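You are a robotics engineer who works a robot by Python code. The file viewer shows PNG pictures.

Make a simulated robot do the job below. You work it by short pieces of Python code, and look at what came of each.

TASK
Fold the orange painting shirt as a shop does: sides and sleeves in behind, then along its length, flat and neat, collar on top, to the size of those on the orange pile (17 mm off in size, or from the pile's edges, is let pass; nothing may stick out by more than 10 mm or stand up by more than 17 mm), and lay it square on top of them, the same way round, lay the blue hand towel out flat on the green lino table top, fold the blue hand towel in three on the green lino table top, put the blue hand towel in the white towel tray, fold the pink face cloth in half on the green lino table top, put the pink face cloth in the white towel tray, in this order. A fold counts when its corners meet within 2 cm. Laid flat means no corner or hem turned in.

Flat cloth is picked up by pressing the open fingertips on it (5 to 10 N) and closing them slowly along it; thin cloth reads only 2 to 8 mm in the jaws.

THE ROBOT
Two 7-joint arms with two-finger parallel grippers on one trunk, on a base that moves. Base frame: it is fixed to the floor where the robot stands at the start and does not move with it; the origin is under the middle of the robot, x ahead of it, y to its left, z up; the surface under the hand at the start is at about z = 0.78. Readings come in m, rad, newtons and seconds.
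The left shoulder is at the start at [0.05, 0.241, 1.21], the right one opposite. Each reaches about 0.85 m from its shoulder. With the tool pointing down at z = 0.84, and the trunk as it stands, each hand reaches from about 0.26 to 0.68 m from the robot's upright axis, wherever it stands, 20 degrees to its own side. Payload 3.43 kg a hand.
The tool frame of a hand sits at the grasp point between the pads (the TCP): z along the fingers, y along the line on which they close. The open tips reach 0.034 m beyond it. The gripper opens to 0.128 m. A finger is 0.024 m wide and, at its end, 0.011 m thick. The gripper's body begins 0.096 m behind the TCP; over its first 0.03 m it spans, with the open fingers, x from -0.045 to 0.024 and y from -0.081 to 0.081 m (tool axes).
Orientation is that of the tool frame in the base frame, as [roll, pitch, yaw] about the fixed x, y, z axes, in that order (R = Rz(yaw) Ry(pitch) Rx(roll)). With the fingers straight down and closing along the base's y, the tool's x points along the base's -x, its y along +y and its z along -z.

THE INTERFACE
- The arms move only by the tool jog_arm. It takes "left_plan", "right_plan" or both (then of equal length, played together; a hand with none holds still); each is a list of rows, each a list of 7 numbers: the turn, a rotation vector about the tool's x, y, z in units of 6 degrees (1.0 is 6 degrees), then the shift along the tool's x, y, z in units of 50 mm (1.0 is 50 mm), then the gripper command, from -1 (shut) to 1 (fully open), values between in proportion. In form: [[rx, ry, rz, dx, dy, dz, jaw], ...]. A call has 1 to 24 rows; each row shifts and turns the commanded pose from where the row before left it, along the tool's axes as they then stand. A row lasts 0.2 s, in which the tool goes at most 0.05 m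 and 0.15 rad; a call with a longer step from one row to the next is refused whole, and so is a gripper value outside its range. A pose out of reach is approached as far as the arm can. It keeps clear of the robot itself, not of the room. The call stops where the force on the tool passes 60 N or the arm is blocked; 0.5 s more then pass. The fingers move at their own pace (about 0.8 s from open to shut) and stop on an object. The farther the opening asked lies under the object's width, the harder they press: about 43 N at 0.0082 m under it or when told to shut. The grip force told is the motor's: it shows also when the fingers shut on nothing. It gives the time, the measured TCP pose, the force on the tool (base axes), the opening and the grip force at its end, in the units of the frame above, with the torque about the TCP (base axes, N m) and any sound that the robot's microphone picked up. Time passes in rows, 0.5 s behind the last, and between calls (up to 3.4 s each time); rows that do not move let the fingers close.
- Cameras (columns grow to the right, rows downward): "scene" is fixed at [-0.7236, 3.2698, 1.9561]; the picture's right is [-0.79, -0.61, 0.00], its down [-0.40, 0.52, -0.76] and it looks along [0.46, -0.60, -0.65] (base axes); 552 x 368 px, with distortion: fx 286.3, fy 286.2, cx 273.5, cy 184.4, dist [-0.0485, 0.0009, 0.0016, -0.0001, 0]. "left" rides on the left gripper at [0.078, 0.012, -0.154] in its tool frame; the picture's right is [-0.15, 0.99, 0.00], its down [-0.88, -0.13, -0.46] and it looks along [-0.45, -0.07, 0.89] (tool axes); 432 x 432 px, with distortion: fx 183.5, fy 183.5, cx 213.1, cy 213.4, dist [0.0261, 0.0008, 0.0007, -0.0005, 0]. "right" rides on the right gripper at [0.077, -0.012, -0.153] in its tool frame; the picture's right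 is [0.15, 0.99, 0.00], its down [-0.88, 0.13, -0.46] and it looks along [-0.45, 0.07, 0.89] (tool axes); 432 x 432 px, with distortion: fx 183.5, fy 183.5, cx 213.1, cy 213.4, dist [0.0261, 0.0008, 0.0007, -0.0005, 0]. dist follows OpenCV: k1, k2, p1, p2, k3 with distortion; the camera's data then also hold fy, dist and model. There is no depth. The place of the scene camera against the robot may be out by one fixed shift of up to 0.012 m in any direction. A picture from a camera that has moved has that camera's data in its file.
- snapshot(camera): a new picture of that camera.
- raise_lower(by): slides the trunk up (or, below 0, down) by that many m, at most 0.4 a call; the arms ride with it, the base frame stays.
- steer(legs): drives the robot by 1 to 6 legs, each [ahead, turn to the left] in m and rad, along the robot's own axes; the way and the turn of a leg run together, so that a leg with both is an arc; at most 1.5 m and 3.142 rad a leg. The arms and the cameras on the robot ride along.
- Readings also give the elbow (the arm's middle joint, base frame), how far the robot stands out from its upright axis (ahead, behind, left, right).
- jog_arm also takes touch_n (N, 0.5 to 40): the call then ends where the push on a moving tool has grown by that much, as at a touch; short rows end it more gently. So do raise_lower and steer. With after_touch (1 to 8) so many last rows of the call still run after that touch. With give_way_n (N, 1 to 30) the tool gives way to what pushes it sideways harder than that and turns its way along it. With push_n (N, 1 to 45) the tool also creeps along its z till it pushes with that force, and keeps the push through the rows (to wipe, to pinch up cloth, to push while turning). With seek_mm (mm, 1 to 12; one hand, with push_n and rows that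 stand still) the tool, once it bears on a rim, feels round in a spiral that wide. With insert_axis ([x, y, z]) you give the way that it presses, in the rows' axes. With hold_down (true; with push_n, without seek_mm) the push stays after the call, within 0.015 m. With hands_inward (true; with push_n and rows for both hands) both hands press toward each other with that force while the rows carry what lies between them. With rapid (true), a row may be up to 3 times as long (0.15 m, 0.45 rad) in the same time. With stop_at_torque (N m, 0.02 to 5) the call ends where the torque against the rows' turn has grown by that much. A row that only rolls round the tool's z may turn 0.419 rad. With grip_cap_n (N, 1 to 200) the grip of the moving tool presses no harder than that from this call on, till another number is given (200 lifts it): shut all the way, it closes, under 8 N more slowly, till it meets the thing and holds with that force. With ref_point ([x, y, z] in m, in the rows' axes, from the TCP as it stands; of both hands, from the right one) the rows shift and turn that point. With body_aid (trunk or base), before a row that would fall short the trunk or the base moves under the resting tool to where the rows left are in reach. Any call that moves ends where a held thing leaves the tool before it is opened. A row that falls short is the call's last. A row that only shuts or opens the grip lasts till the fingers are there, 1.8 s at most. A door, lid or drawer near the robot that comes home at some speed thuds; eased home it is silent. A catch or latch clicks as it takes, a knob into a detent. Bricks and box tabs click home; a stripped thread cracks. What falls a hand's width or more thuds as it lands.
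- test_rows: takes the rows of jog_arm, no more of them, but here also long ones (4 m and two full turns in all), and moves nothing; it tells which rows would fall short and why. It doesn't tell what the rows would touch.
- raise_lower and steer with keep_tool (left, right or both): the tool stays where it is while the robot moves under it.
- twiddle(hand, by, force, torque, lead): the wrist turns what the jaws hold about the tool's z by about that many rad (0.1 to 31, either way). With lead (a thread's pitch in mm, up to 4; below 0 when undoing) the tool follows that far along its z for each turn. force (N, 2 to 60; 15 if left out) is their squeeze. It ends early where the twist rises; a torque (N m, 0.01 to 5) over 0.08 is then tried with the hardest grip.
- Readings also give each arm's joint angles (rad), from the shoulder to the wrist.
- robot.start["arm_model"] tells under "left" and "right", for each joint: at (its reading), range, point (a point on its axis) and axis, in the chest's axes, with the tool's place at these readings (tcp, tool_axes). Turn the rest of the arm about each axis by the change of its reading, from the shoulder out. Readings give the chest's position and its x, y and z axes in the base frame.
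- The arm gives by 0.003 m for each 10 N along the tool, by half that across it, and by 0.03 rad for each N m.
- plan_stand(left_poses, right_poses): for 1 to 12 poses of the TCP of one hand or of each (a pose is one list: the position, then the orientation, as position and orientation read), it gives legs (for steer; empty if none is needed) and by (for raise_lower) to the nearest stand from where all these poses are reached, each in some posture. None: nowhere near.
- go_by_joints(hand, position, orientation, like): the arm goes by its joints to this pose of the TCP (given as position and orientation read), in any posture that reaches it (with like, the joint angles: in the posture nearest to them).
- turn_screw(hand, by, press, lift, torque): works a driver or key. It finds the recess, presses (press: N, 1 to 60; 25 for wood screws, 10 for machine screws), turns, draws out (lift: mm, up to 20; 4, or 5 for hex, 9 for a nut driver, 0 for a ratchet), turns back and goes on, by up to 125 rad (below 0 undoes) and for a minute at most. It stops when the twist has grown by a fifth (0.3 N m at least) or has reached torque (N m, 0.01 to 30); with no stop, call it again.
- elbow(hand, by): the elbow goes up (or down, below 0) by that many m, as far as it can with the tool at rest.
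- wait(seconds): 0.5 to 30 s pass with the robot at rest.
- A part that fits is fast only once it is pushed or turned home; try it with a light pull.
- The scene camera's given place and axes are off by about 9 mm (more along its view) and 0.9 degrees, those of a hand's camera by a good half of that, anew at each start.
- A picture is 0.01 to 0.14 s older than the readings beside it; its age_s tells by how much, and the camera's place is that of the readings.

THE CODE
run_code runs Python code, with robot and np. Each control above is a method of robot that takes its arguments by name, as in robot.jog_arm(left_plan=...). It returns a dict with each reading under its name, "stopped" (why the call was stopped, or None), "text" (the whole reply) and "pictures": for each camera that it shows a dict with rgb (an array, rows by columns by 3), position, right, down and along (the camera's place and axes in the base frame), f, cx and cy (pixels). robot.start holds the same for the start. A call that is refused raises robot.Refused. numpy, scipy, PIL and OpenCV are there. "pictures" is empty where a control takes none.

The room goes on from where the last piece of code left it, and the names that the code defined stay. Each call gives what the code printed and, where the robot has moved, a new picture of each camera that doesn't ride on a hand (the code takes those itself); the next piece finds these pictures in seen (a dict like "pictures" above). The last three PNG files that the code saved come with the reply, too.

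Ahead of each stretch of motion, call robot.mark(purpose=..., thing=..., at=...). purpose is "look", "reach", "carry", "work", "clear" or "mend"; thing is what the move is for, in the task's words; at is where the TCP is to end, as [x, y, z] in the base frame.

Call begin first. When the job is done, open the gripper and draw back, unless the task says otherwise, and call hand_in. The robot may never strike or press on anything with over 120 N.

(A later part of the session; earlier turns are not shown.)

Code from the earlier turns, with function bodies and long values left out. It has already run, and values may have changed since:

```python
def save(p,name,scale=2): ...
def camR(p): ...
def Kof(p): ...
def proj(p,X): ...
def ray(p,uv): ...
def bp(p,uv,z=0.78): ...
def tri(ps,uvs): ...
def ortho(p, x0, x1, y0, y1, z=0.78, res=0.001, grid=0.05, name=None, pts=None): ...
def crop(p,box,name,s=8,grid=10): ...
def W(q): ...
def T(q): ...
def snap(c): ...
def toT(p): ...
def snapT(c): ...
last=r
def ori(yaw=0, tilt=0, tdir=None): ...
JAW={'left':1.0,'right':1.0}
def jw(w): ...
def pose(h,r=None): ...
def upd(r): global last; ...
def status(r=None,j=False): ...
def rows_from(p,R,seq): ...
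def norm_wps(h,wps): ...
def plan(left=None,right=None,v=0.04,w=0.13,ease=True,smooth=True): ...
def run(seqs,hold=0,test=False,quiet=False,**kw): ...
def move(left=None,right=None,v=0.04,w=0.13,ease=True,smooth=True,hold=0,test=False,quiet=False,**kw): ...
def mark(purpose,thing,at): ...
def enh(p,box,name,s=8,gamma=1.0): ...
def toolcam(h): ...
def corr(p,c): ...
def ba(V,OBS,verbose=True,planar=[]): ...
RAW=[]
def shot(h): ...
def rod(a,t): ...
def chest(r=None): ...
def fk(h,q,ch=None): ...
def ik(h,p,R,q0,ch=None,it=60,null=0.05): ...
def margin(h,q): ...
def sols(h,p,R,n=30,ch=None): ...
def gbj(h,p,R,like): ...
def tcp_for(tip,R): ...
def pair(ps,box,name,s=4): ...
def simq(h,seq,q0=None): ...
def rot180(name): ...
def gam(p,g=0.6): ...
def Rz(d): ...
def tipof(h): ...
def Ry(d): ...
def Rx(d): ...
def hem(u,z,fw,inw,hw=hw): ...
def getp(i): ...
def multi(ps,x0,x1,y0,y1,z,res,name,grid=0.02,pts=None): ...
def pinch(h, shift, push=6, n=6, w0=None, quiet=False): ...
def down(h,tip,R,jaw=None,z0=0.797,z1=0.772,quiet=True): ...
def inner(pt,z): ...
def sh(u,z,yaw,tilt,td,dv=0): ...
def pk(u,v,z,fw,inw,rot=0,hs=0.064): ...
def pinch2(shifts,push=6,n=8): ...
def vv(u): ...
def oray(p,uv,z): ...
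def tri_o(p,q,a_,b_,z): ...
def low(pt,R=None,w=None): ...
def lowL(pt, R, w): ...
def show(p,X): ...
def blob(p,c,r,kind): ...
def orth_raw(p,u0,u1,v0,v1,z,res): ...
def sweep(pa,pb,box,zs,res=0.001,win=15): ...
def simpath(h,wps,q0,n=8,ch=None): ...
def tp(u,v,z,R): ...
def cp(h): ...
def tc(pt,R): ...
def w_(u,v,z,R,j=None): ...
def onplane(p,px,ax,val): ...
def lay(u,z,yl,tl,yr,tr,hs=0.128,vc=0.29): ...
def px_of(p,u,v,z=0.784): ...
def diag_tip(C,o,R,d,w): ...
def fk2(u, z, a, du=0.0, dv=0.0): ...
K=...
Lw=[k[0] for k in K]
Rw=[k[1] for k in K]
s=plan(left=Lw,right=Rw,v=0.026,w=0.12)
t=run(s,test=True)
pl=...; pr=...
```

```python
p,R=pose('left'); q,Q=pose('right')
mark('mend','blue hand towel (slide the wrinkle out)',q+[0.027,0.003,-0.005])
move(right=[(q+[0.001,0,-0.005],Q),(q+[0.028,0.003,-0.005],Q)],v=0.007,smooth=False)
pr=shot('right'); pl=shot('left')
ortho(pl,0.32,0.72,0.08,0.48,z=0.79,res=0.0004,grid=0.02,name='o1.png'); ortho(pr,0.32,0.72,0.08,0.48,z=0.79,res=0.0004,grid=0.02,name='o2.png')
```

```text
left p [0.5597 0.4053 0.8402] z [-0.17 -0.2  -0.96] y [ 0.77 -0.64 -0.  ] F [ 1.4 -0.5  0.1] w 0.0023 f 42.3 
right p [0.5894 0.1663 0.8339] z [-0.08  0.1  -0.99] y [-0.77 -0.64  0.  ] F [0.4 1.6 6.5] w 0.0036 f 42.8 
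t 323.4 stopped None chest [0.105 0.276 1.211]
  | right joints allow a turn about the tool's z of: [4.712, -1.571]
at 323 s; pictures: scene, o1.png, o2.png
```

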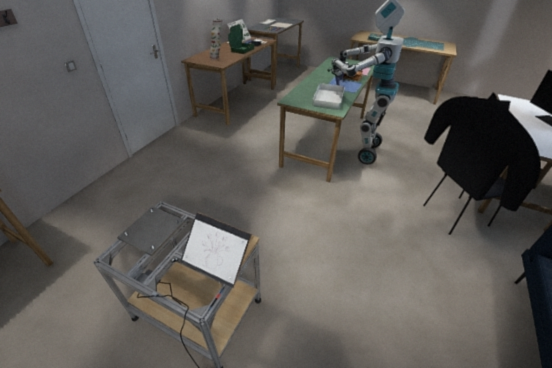

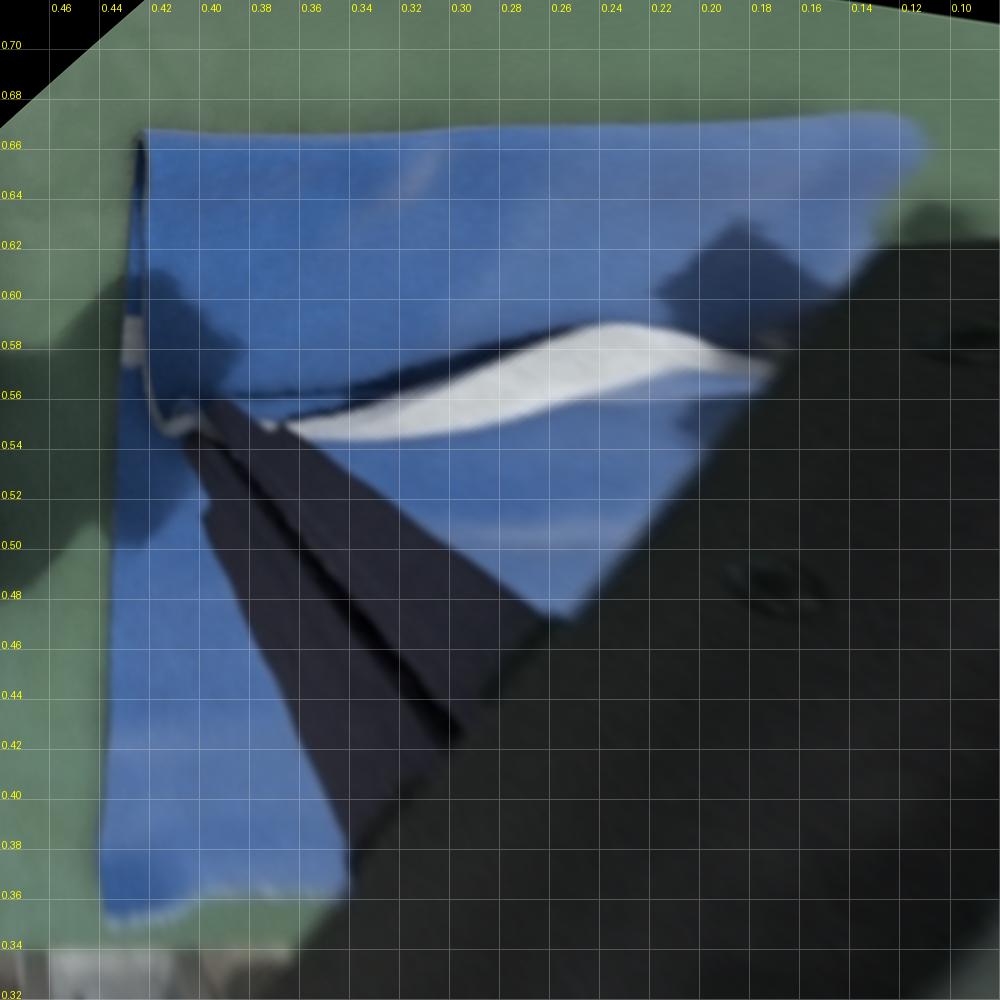

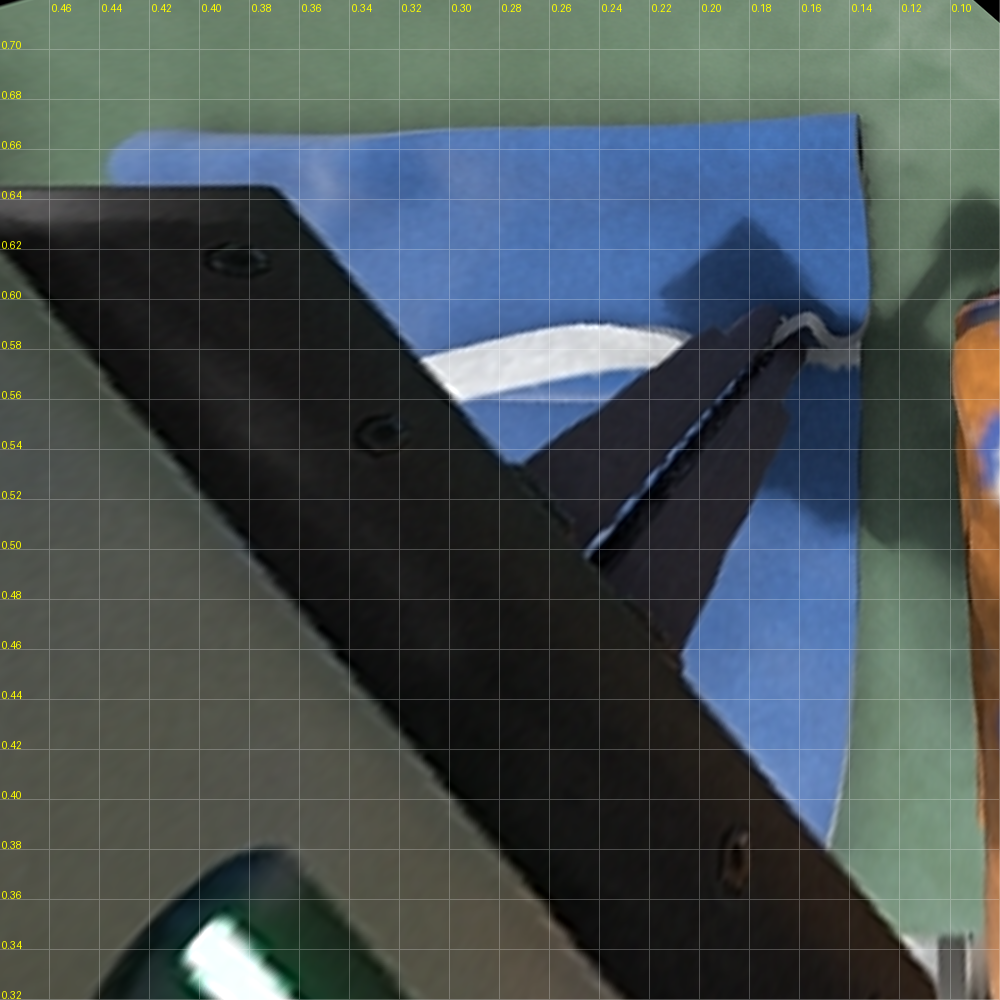

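```python
K=[fk2(0.557,0.815,1,0.026,0.005),fk2(0.546,0.814,1,0.011,0.005)]
mark('work','blue hand towel (lay the flap\'s hem down)',K[-1][1][0])
move(left=[k[0] for k in K],right=[k[1] for k in K],v=0.012,quiet=True)
pl0=shot('left'); pr0=shot('right')
p,R=pose('left'); q,Q=pose('right')
mark('clear','blue hand towel',q+[-0.01,0.005,0.05])
run({'left':[(p,R,jw(0.02)),(p+[-0.004,0,0.002],R,jw(0.04)),(p+[-0.01,0,0.012],R,jw(0.046)),(p+[-0.018,0,0.04],R,jw(0.046))],'right':[(q,Q,jw(0.02)),(q+[-0.004,0.002,0.002],Q,jw(0.04)),(q+[-0.01,0.004,0.012],Q,jw(0.046)),(q+[-0.018,0.008,0.04],Q,jw(0.046))]})
pl=shot('left'); pr=shot('right')
ortho(pr0,0.32,0.72,0.08,0.48,z=0.79,res=0.0005,grid=0.02,name='o0.png');ortho(pl,0.32,0.72,0.08,0.48,z=0.79,res=0.0004,grid=0.02,name='o1.png'); ortho(pr,0.32,0.72,0.08,0.48,z=0.79,res=0.0004,grid=0.02,name='o2.png')
```

```text
left p [0.5281 0.4085 0.8836] z [-0.16 -0.2  -0.97] y [ 0.77 -0.64  0.01] F [ 1.2 -0.1  2.5] w 0.0455 f 0.0 
right p [0.536  0.1736 0.8821] z [-0.07  0.09 -0.99] y [-0.77 -0.64 -0.  ] F [2.6 1.1 2.4] w 0.0458 f 0.0 
t 326.8 stopped None chest [0.105 0.276 1.211]
  | left joints allow a turn about the tool's z of: [1.571, -4.363] | right joints allow a turn about the tool's z of: [4.363, -1.92]
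at 327 s; pictures: scene, o0.png, o1.png, o2.png
```

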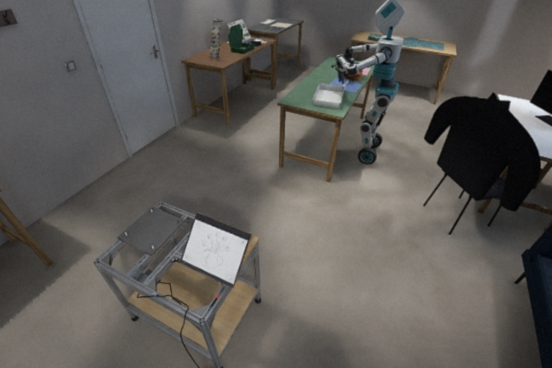

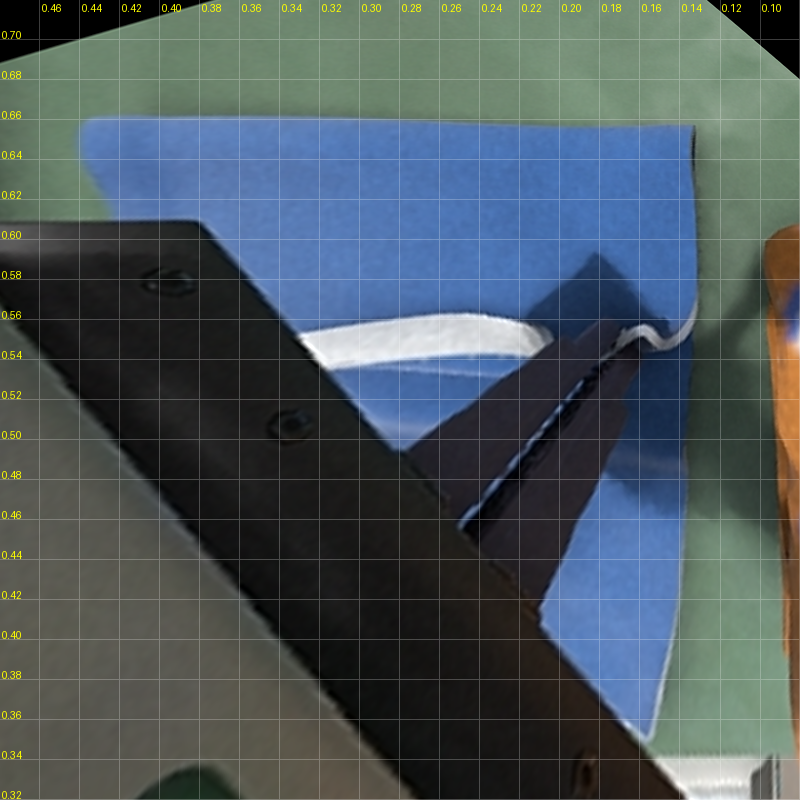

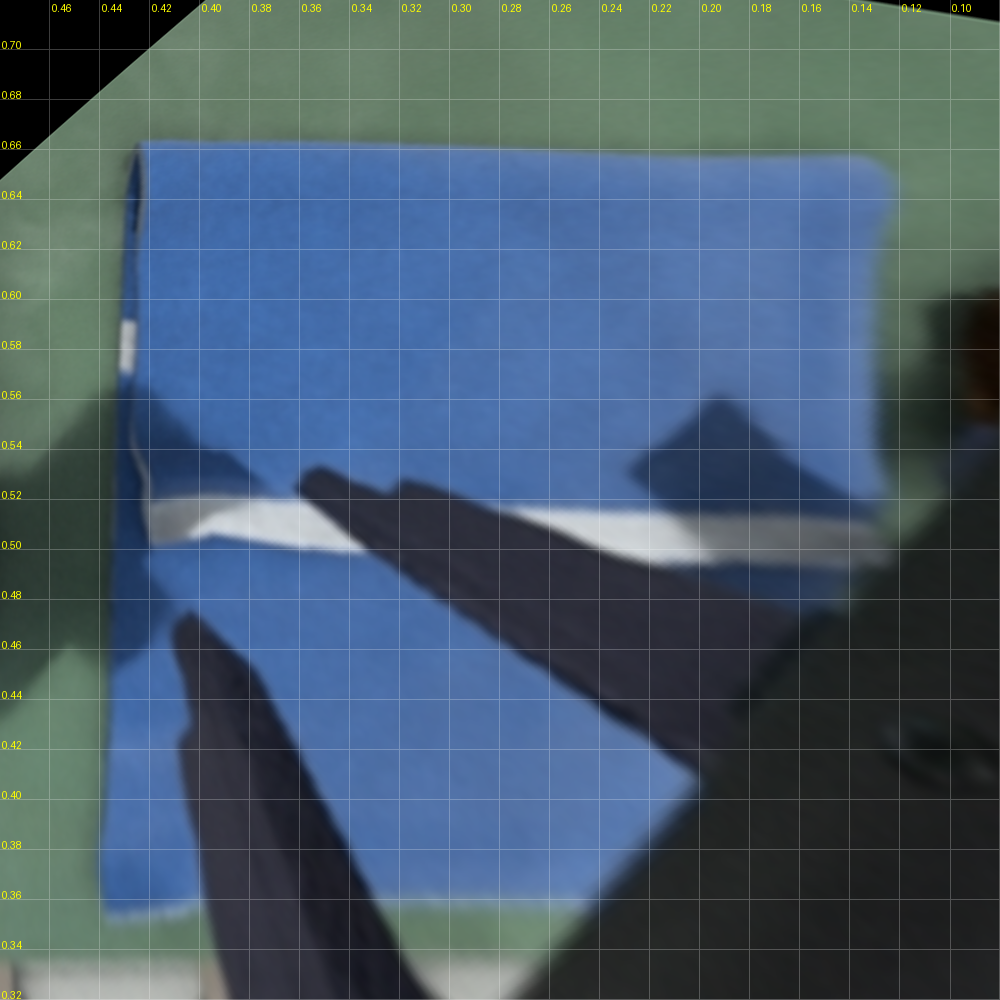

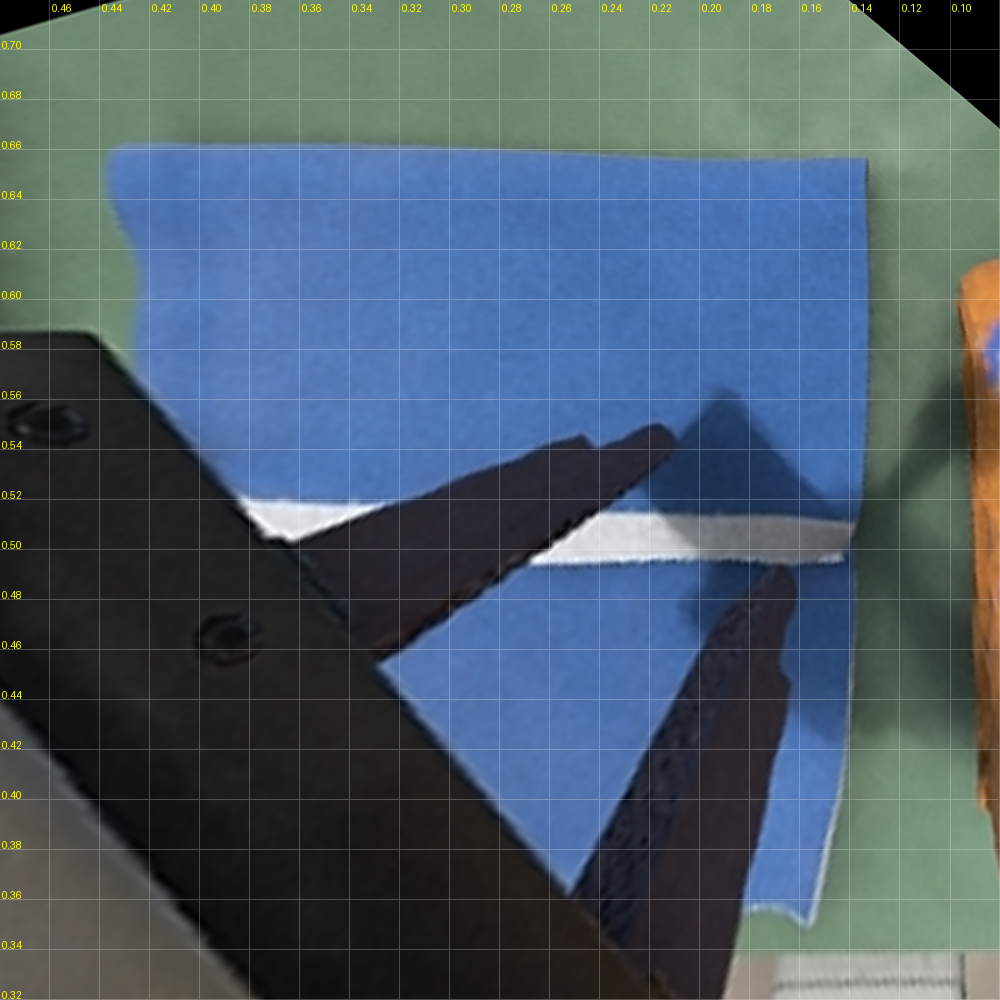

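```python
Lo,Ro=Ry(-1.8)@ori(-90,6),Ry(-1.8)@ori(90,6)
wl,wr=0.097,0.092
tl_=np.array([0.488+wl/2,0.365]); tr_=np.array([0.487+wr/2,0.198])
Lw=[(tcp_for([tl_[0],0.385,0.84],ori(-108,10)),ori(-108,10),jw(wl)),(tcp_for([*tl_,0.80],Lo),Lo,jw(wl))]
Rw=[(tcp_for([tr_[0],0.185,0.84],ori(108,6)),ori(108,6),jw(wr)),(tcp_for([*tr_,0.80],Ro),Ro,jw(wr))]
t=move(left=Lw,right=Rw,test=True)
def slide2(spec,push=6,n=7):  # spec: hand -> (end opening, world shift)
    plans={}
    for h,(w1,sh_) in spec.items():
        p,R=pose(h); w0=last[h+'_gripper_width']; d=R.T@np.asarray(sh_,float)/n/0.05
        rows=[[0,0,0,0,0,0,JAW[h]]]*2
        for i in range(n): rows=rows+[[0,0,0,float(d[0]),float(d[1]),float(d[2]),float(min(1,jw(w0+(w1-w0)*(i+1)/n)))]]
        plans[h+'_plan']=rows+[[0,0,0,0,0,0,rows[-1][6]]]; JAW[h]=rows[-1][6]
    r=upd(robot.jog_arm(**plans,push_n=push)); status(r); return r
if 'short' not in t['text']:
    mark('mend','blue hand towel (slide the flap back to a third)',Rw[-1][0])
    move(left=Lw,right=Rw,v=0.025,quiet=True)
    for h,t_,R in (('left',tl_,Lo),('right',tr_,Ro)):
        r=move(**{h:[(tcp_for([*t_,0.78],R),R)]},v=0.004,ease=False,touch_n=5,quiet=True); print(h,tipof(h).round(4),r['stopped'] is not None)
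    slide2({'left':(0.128,[(0.128-wl)/2,0,0]),'right':(0.128,[(0.128-wr)/2,0,0])},push=6)
    pl=shot('left'); pr=shot('right')
    ortho(pl,0.32,0.72,0.08,0.48,z=0.79,res=0.0004,grid=0.02,name='o1.png'); ortho(pr,0.32,0.72,0.08,0.48,z=0.79,res=0.0004,grid=0.02,name='o2.png')
```

```text
TEST 7 every row is in reach
left [0.5363 0.3648 0.7867] True
right [0.5333 0.198  0.7874] True
left p [0.5497 0.3672 0.8194] z [ 0.02 -0.1  -0.99] y [1.   0.   0.02] F [-2.5 -0.1  7.6] w 0.1277 f 0.1 
right p [0.5483 0.1951 0.8204] z [ 0.03  0.11 -0.99] y [-1.   -0.01 -0.03] F [-3.5  1.2  4.8] w 0.1275 f 0.0 
t 334.2 stopped None chest [0.104 0.276 1.211]
  | left joints allow a turn about the tool's z of: [2.618, -4.189] | right joints allow a turn about the tool's z of: [4.189, -2.618]
at 334 s; pictures: scene, o1.png, o2.png
```

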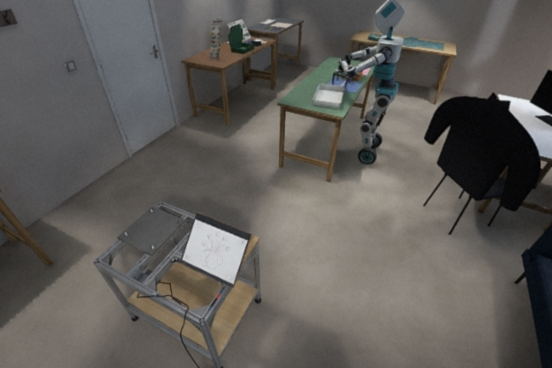

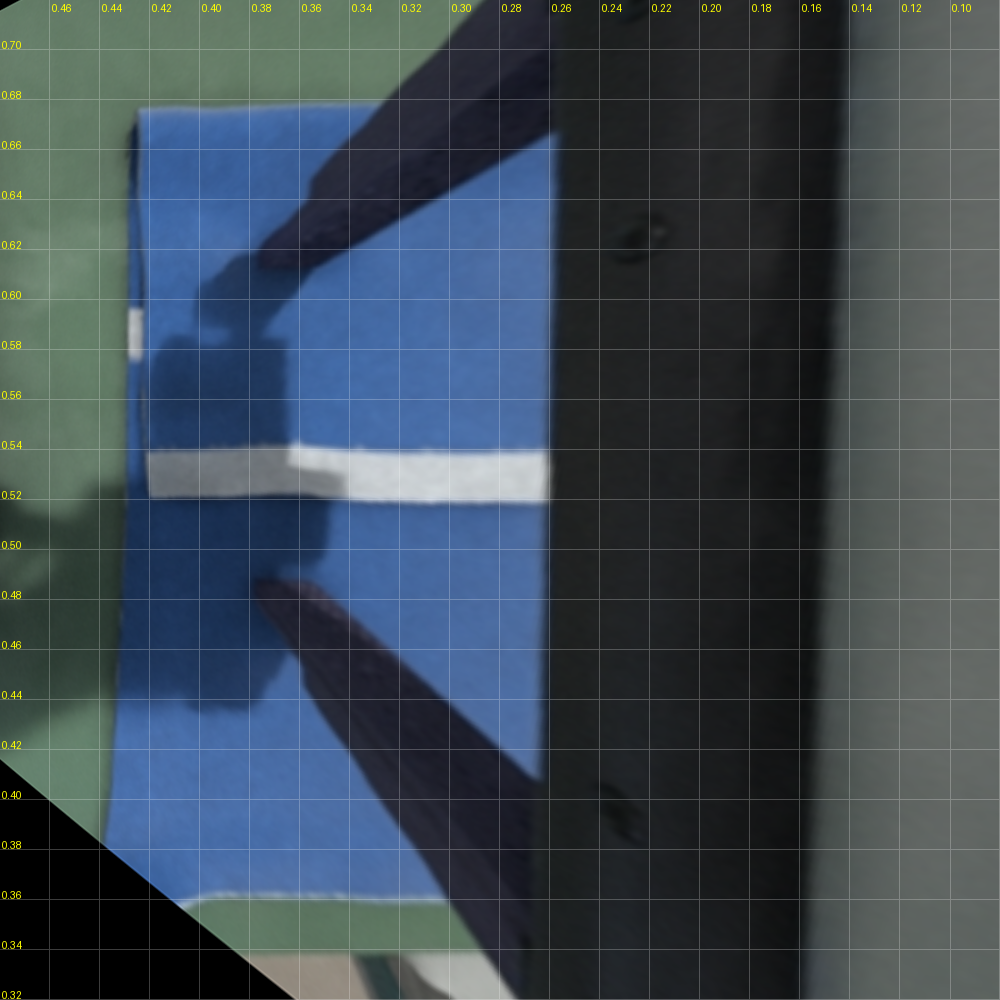

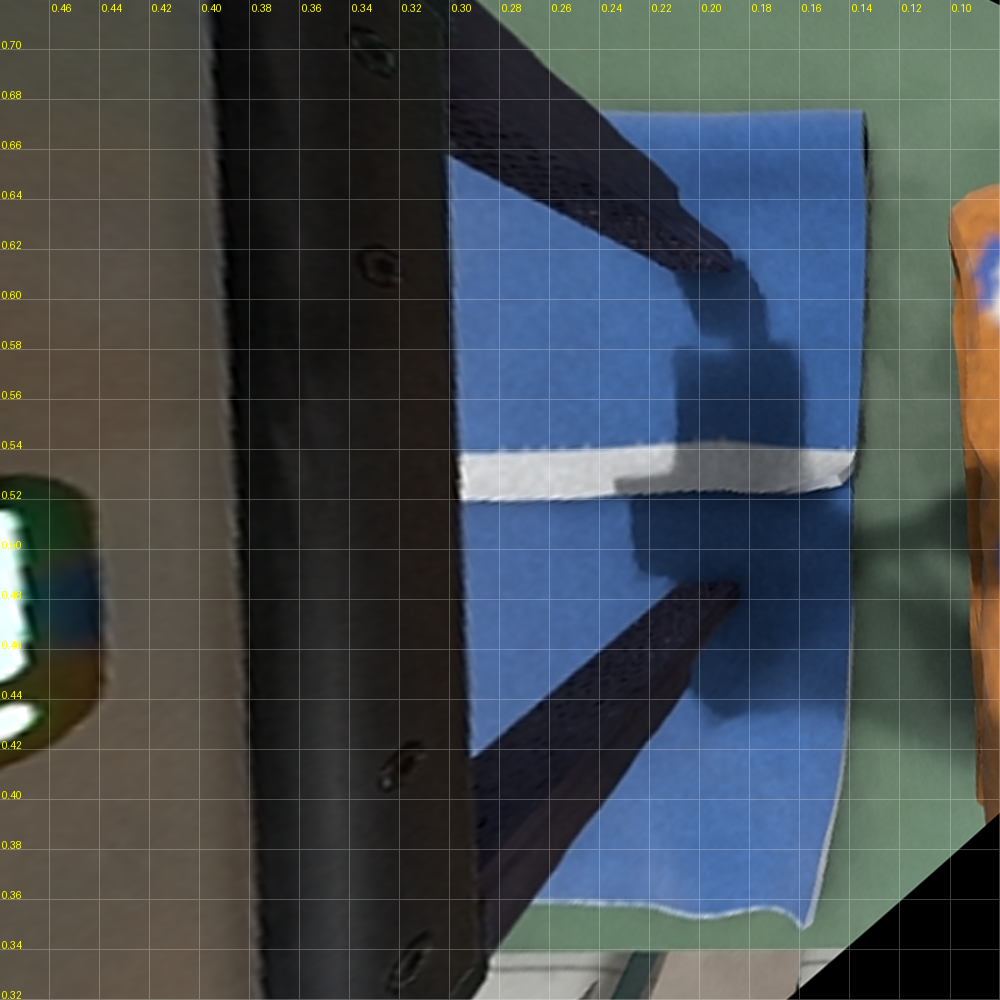

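```python
p,R=pose('left'); q,Q=pose('right'); w2=0.111; d=np.array([-(0.128-w2)/2+0.002,0,0])
up=np.array([0,0,0.008])
run({'left':[(p+up,Lo,1),(p+up+d,Lo,jw(w2)),(p+up+d,Lo,jw(w2)),(p+d+[0,0,0.001],Lo,jw(w2))],'right':[(q+up,Ro,1),(q+up+d,Ro,jw(w2)),(q+up+d,Ro,jw(w2)),(q+d+[0,0,0.0005],Ro,jw(w2))]},quiet=True)
slide2({'left':(0.128,[(0.128-w2)/2,0,0]),'right':(0.128,[(0.128-w2)/2,0,0])},push=6,n=4)
pl=shot('left'); pr=shot('right')
ortho(pl,0.32,0.72,0.26,0.48,z=0.79,res=0.0004,grid=0.02,name='o1.png'); ortho(pr,0.32,0.72,0.08,0.30,z=0.79,res=0.0004,grid=0.02,name='o2.png')
```

```text
left p [0.5516 0.3673 0.82  ] z [ 0.03 -0.1  -0.99] y [1.   0.   0.03] F [-3.  -1.   4.6] w 0.1279 f 0.0 
right p [0.5504 0.1951 0.8204] z [ 0.03  0.1  -0.99] y [-1.    0.   -0.03] F [-3.4  1.8  5.8] w 0.1279 f 0.2 
t 337.2 stopped None chest [0.104 0.276 1.211]
  | left joints allow a turn about the tool's z of: [2.618, -4.189] | right joints allow a turn about the tool's z of: [4.189, -2.618]
at 337 s; pictures: scene, o1.png, o2.png
```

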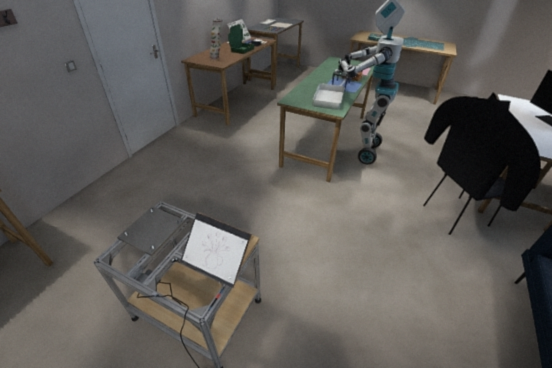

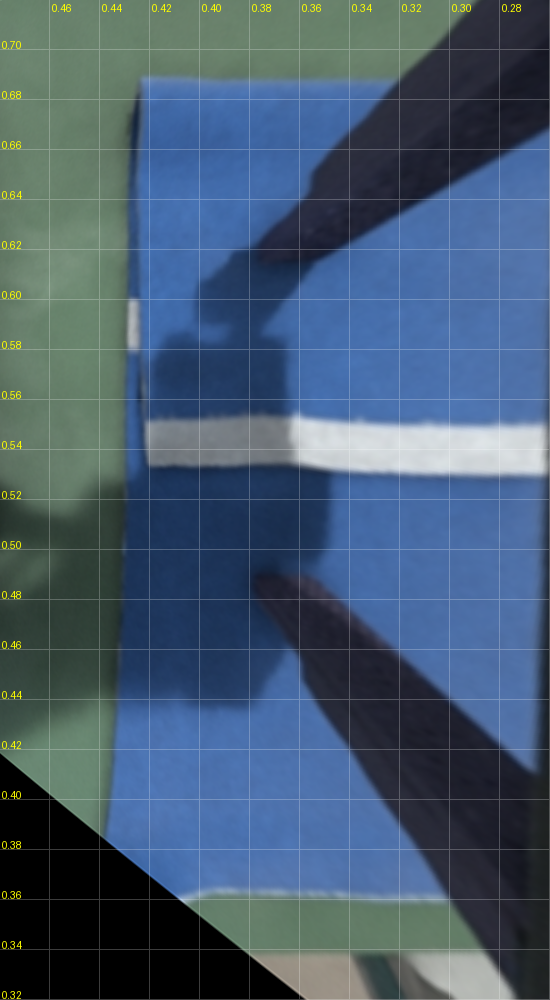

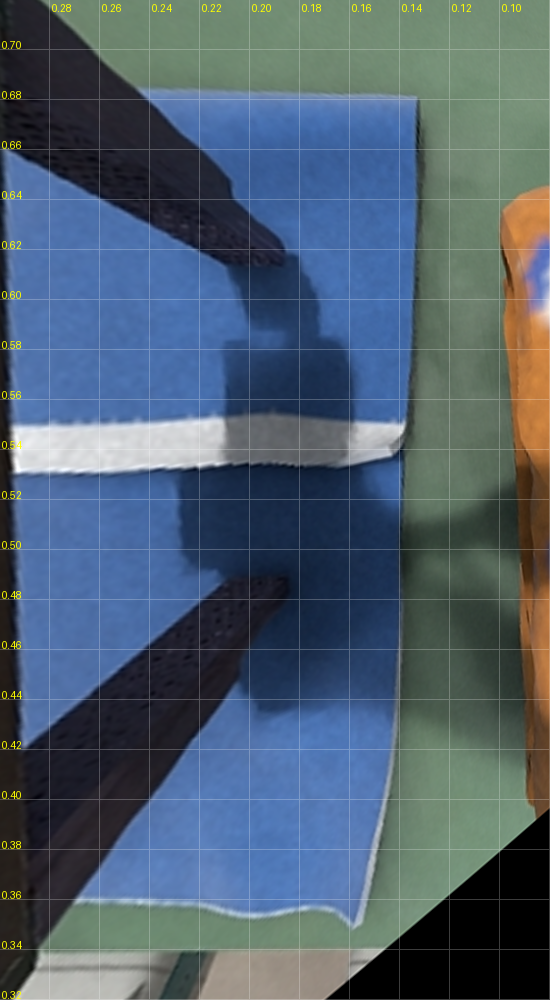

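```python
p,R=pose('left'); q,Q=pose('right')
Ln,Rn=ori(-90,14),ori(90,8); wn=0.04
nl=np.array([0.386-wn/2,0.416]); nr=np.array([0.382-wn/2,0.178])
Lw=[(p+[-0.003,0,0.025],Lo,1),(tcp_for([0.45,0.395,0.835],ori(-90,10)),ori(-90,10),jw(0.07)),(tcp_for([nl[0]+0.005,nl[1],0.82],Ln),Ln,jw(wn)),(tcp_for([*nl,0.802],Ln),Ln,jw(wn))]
Rw=[(q+[-0.003,0,0.025],Ro,1),(tcp_for([0.45,0.19,0.835],ori(90,7)),ori(90,7),jw(0.07)),(tcp_for([nr[0]+0.005,nr[1],0.82],Rn),Rn,jw(wn)),(tcp_for([*nr,0.802],Rn),Rn,jw(wn))]
t=move(left=Lw,right=Rw,test=True)
if 'short' not in t['text']:
    mark('reach','blue hand towel (near corners)',Rw[-1][0])
    move(left=Lw,right=Rw,v=0.028)
    pl=shot('left'); pr=shot('right')
    crop(pl,(140,110,290,240),'c.png',s=6,grid=10); crop(pr,(140,110,290,240),'c2.png',s=6,grid=10)
```

```text
TEST 7 every row is in reach
left p [0.3663 0.4248 0.83  ] z [ 0.01 -0.25 -0.97] y [ 1.   -0.    0.01] F [-1.4 -0.3 -0.5] w 0.0398 f 0.1 
right p [0.364  0.1735 0.8311] z [ 0.    0.14 -0.99] y [-1.  0. -0.] F [-0.6  2.5  2.6] w 0.0395 f 0.0 
t 339.7 stopped None chest [0.105 0.276 1.211]
  | left joints allow a turn about the tool's z of: [3.316, -3.84] | right joints allow a turn about the tool's z of: [3.491, -3.665]
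at 340 s; pictures: scene, c.png, c2.png
```

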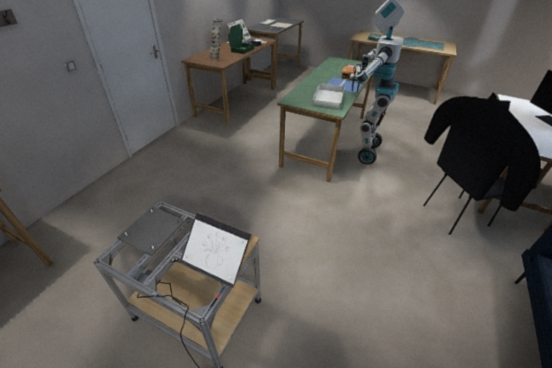

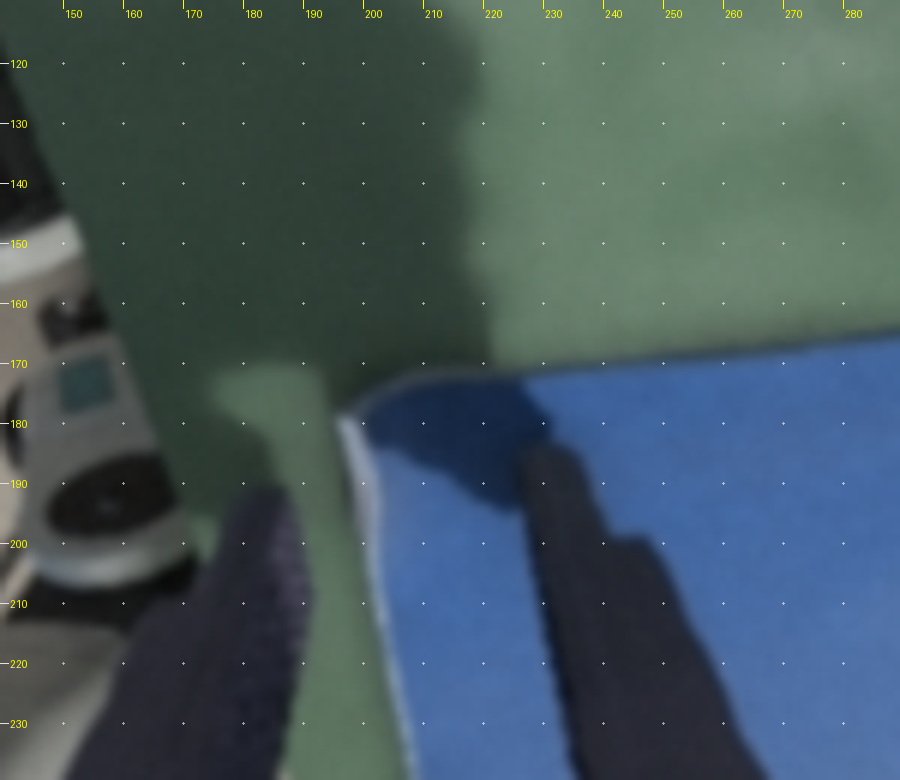

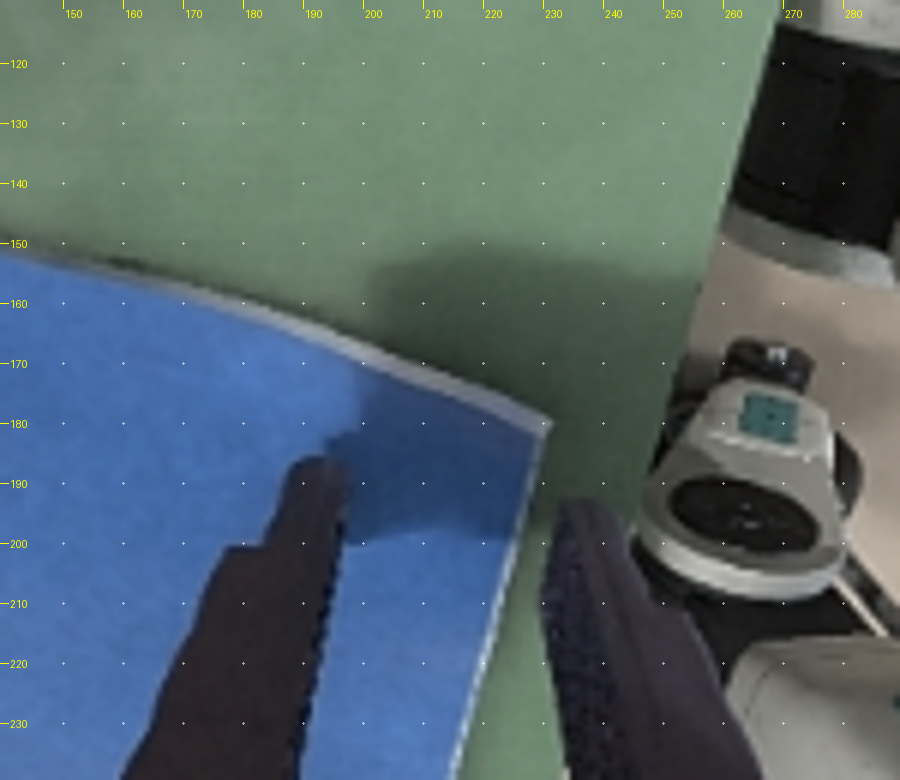

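```python
nr=np.array([0.3605,0.178])
for h,t_,R in (('left',nl,Ln),('right',nr,Rn)):
    r=move(**{h:[(tcp_for([*t_,0.794],R),R),(tcp_for([*t_,0.777],R),R)]},v=0.004,ease=False,touch_n=5,quiet=True); print(h,tipof(h).round(4),r['stopped'] is not None)
if max(tipof('left')[2],tipof('right')[2])<0.79:
    mark('work','blue hand towel (pinch up the near edge)',pose('right')[0]+[0.018,0,0])
    pinch2({'left':[0.018,0,0],'right':[0.018,0,0]},push=5,n=6)
pl=shot('left'); pr=shot('right')
crop(pl,(140,110,290,240),'c.png',s=6,grid=10); crop(pr,(140,110,290,240),'c2.png',s=6,grid=10); print(cp('left'),cp('right'))
```

```text
left [0.3676 0.4161 0.7861] True
right [0.3607 0.1778 0.7861] True
left p [0.3831 0.4235 0.819 ] z [-0.   -0.24 -0.97] y [ 1.   -0.01  0.  ] F [-1.1  0.2  5.1] w 0.0072 f 5.0 
right p [0.378  0.1738 0.8189] z [ 0.    0.14 -0.99] y [-1.  0. -0.] F [-4.3 -1.3  3.9] w 0.004 f 42.7 
t 345.1 stopped None chest [0.104 0.276 1.211]
  | left joints allow a turn about the tool's z of: [2.793, -4.014] | right joints allow a turn about the tool's z of: [3.665, -3.491]
[0.3831434  0.42335038 0.78916739] [0.37802376 0.17088019 0.78920694]
at 345 s; pictures: scene, c.png, c2.png
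```

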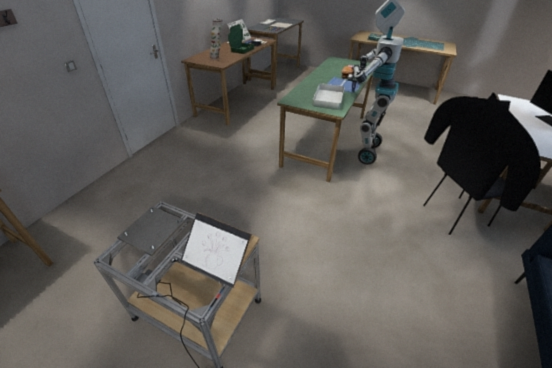

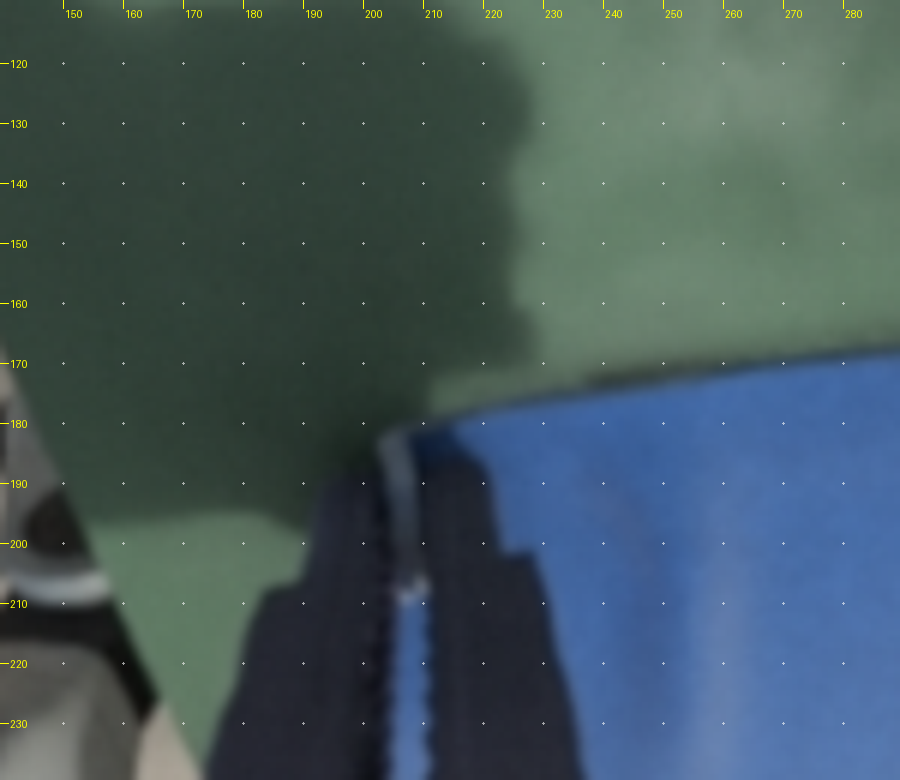

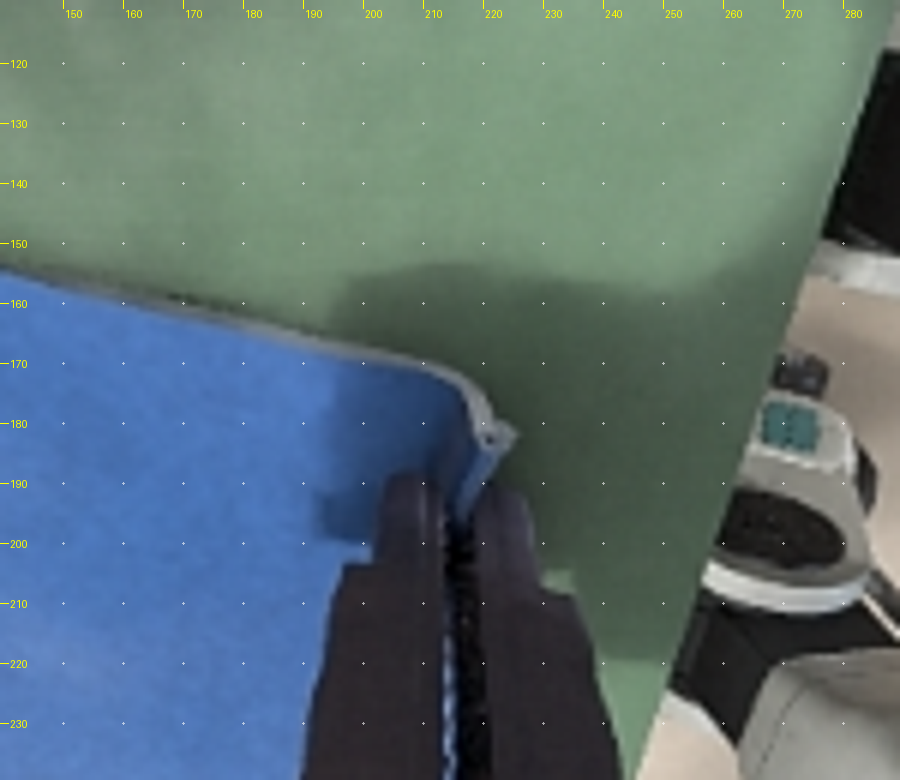

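```python
def f3(u,z,a,du=0):
    return (tc([u+0.002+du,0.4233-0.011*a,z],Ry(12*a)@ori(-90,14)),Ry(12*a)@ori(-90,14)),(tc([u-0.002+0.004*a,0.171-0.015*a,z],Ry(12*a)@ori(90,8)),Ry(12*a)@ori(90,8))
K=[f3(0.388,0.812,0.03),f3(0.415,0.852,0.14),f3(0.465,0.893,0.35),f3(0.52,0.903,0.58),f3(0.572,0.866,0.8),f3(0.607,0.833,0.94),f3(0.633,0.811,1)]
Lw=[k[0] for k in K]; Rw=[k[1] for k in K]
t=move(left=Lw,right=Rw,v=0.024,test=True)
if 'short' not in t['text']:
    mark('work','blue hand towel (fold the near third over)',Rw[-1][0])
    move(left=Lw,right=Rw,v=0.024)
    pl=shot('left'); pr=shot('right')
    ortho(pl,0.45,0.75,0.26,0.48,z=0.793,res=0.0003,grid=0.02,name='o1.png'); ortho(pr,0.45,0.75,0.08,0.30,z=0.793,res=0.0003,grid=0.02,name='o2.png')
```

```text
TEST 16 every row is in reach
left p [0.6432 0.4145 0.8386] z [-0.2  -0.24 -0.95] y [ 0.98 -0.   -0.2 ] F [ 1.3  1.2 -2.1] w 0.0027 f 42.6 
right p [0.6424 0.1595 0.8394] z [-0.2   0.14 -0.97] y [-0.98 -0.    0.2 ] F [-4.2  0.   2.6] w 0.0039 f 42.6 
t 348.8 stopped None chest [0.105 0.276 1.211]
  | left joints allow a turn about the tool's z of: [1.92, -4.014] | right joints allow a turn about the tool's z of: [4.014, -2.094]
at 349 s; pictures: scene, o1.png, o2.png
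```

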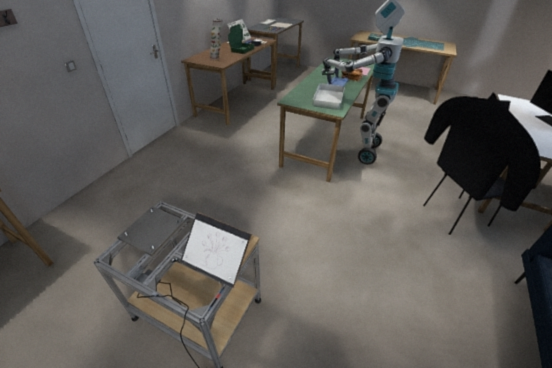

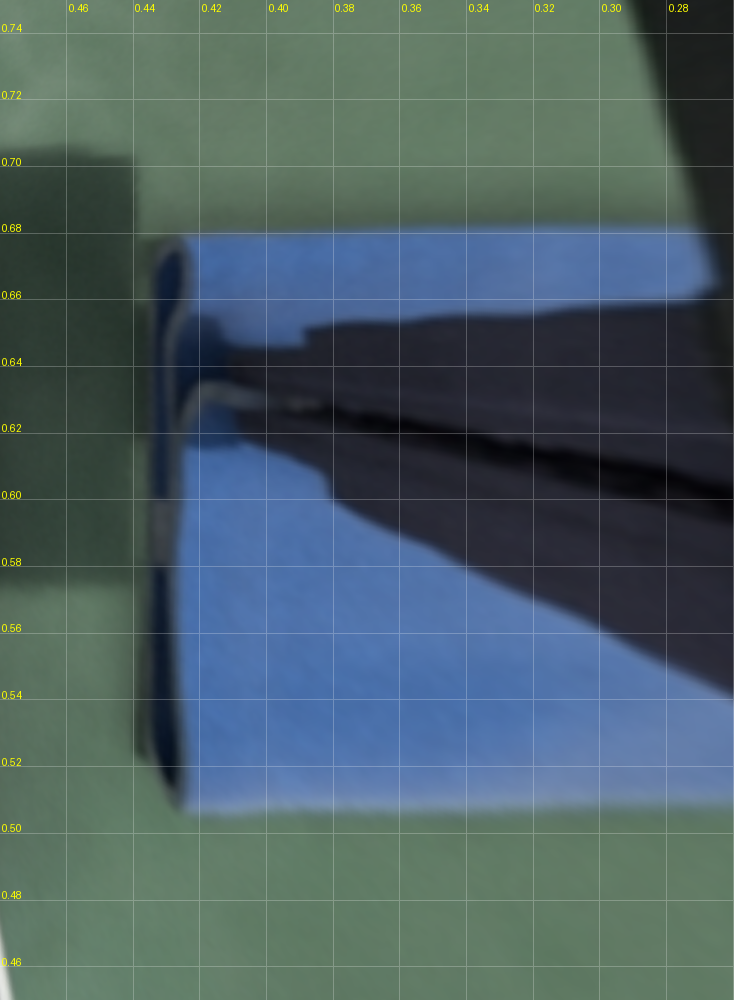

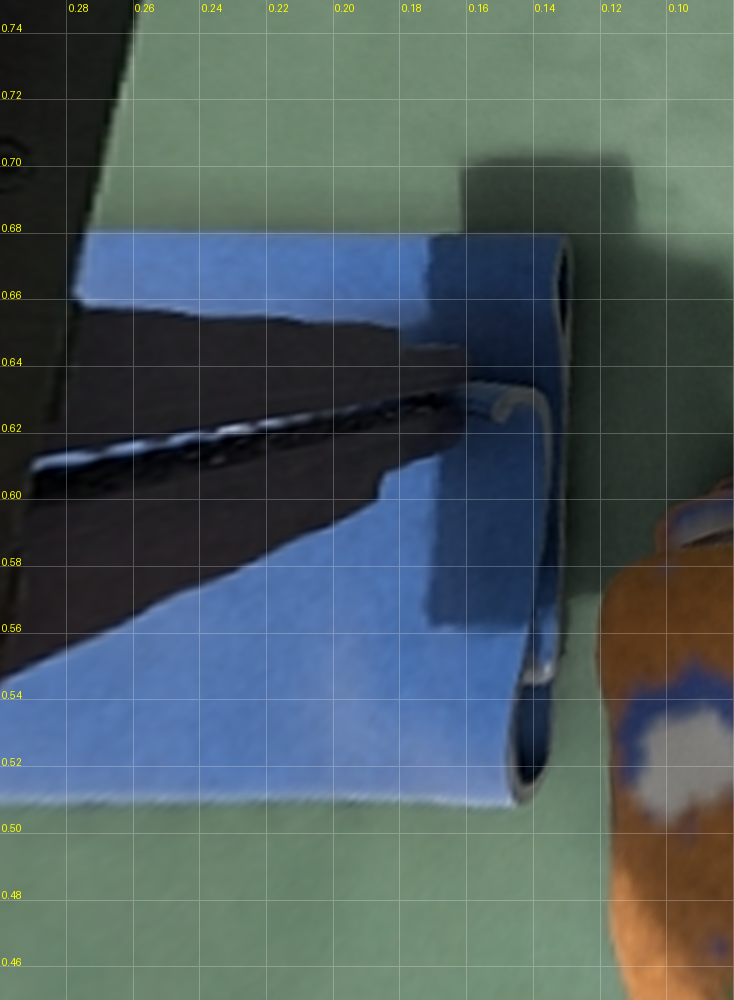

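```python
print(len(RAW))
c=proj(pr,np.array([0.54,0.138,0.793]))[0]; print(c)
q=dict(pr); q['rgb']=np.clip(255*(pr['rgb']/255.)**0.6,0,255).astype(np.uint8)
crop(q,(int(c[0])-35,int(c[1])-25,int(c[0])+35,int(c[1])+25),'c.png',s=14,grid=10)
for i in (len(RAW)-7,):
    p=getp(i); print(p['position']); c=proj(p,np.array([0.54,0.142,0.793]))[0]
    q=dict(p); q['rgb']=np.clip(255*(p['rgb']/255.)**0.7,0,255).astype(np.uint8)
    crop(q,(int(c[0])-30,int(c[1])-25,int(c[0])+30,int(c[1])+25),'c2.png',s=14,grid=10)
c=proj(pl,np.array([0.54,0.428,0.793]))[0]
q=dict(pl); q['rgb']=np.clip(255*(pl['rgb']/255.)**0.5,0,255).astype(np.uint8)
crop(q,(int(c[0])-35,int(c[1])-25,int(c[0])+35,int(c[1])+25),'c3.png',s=14,grid=10)
```

```text
192
[290.15075221 177.9993451 ]
[0.55930698 0.09875116 0.97234497]
at 349 s; pictures: c.png, c2.png, c3.png
```

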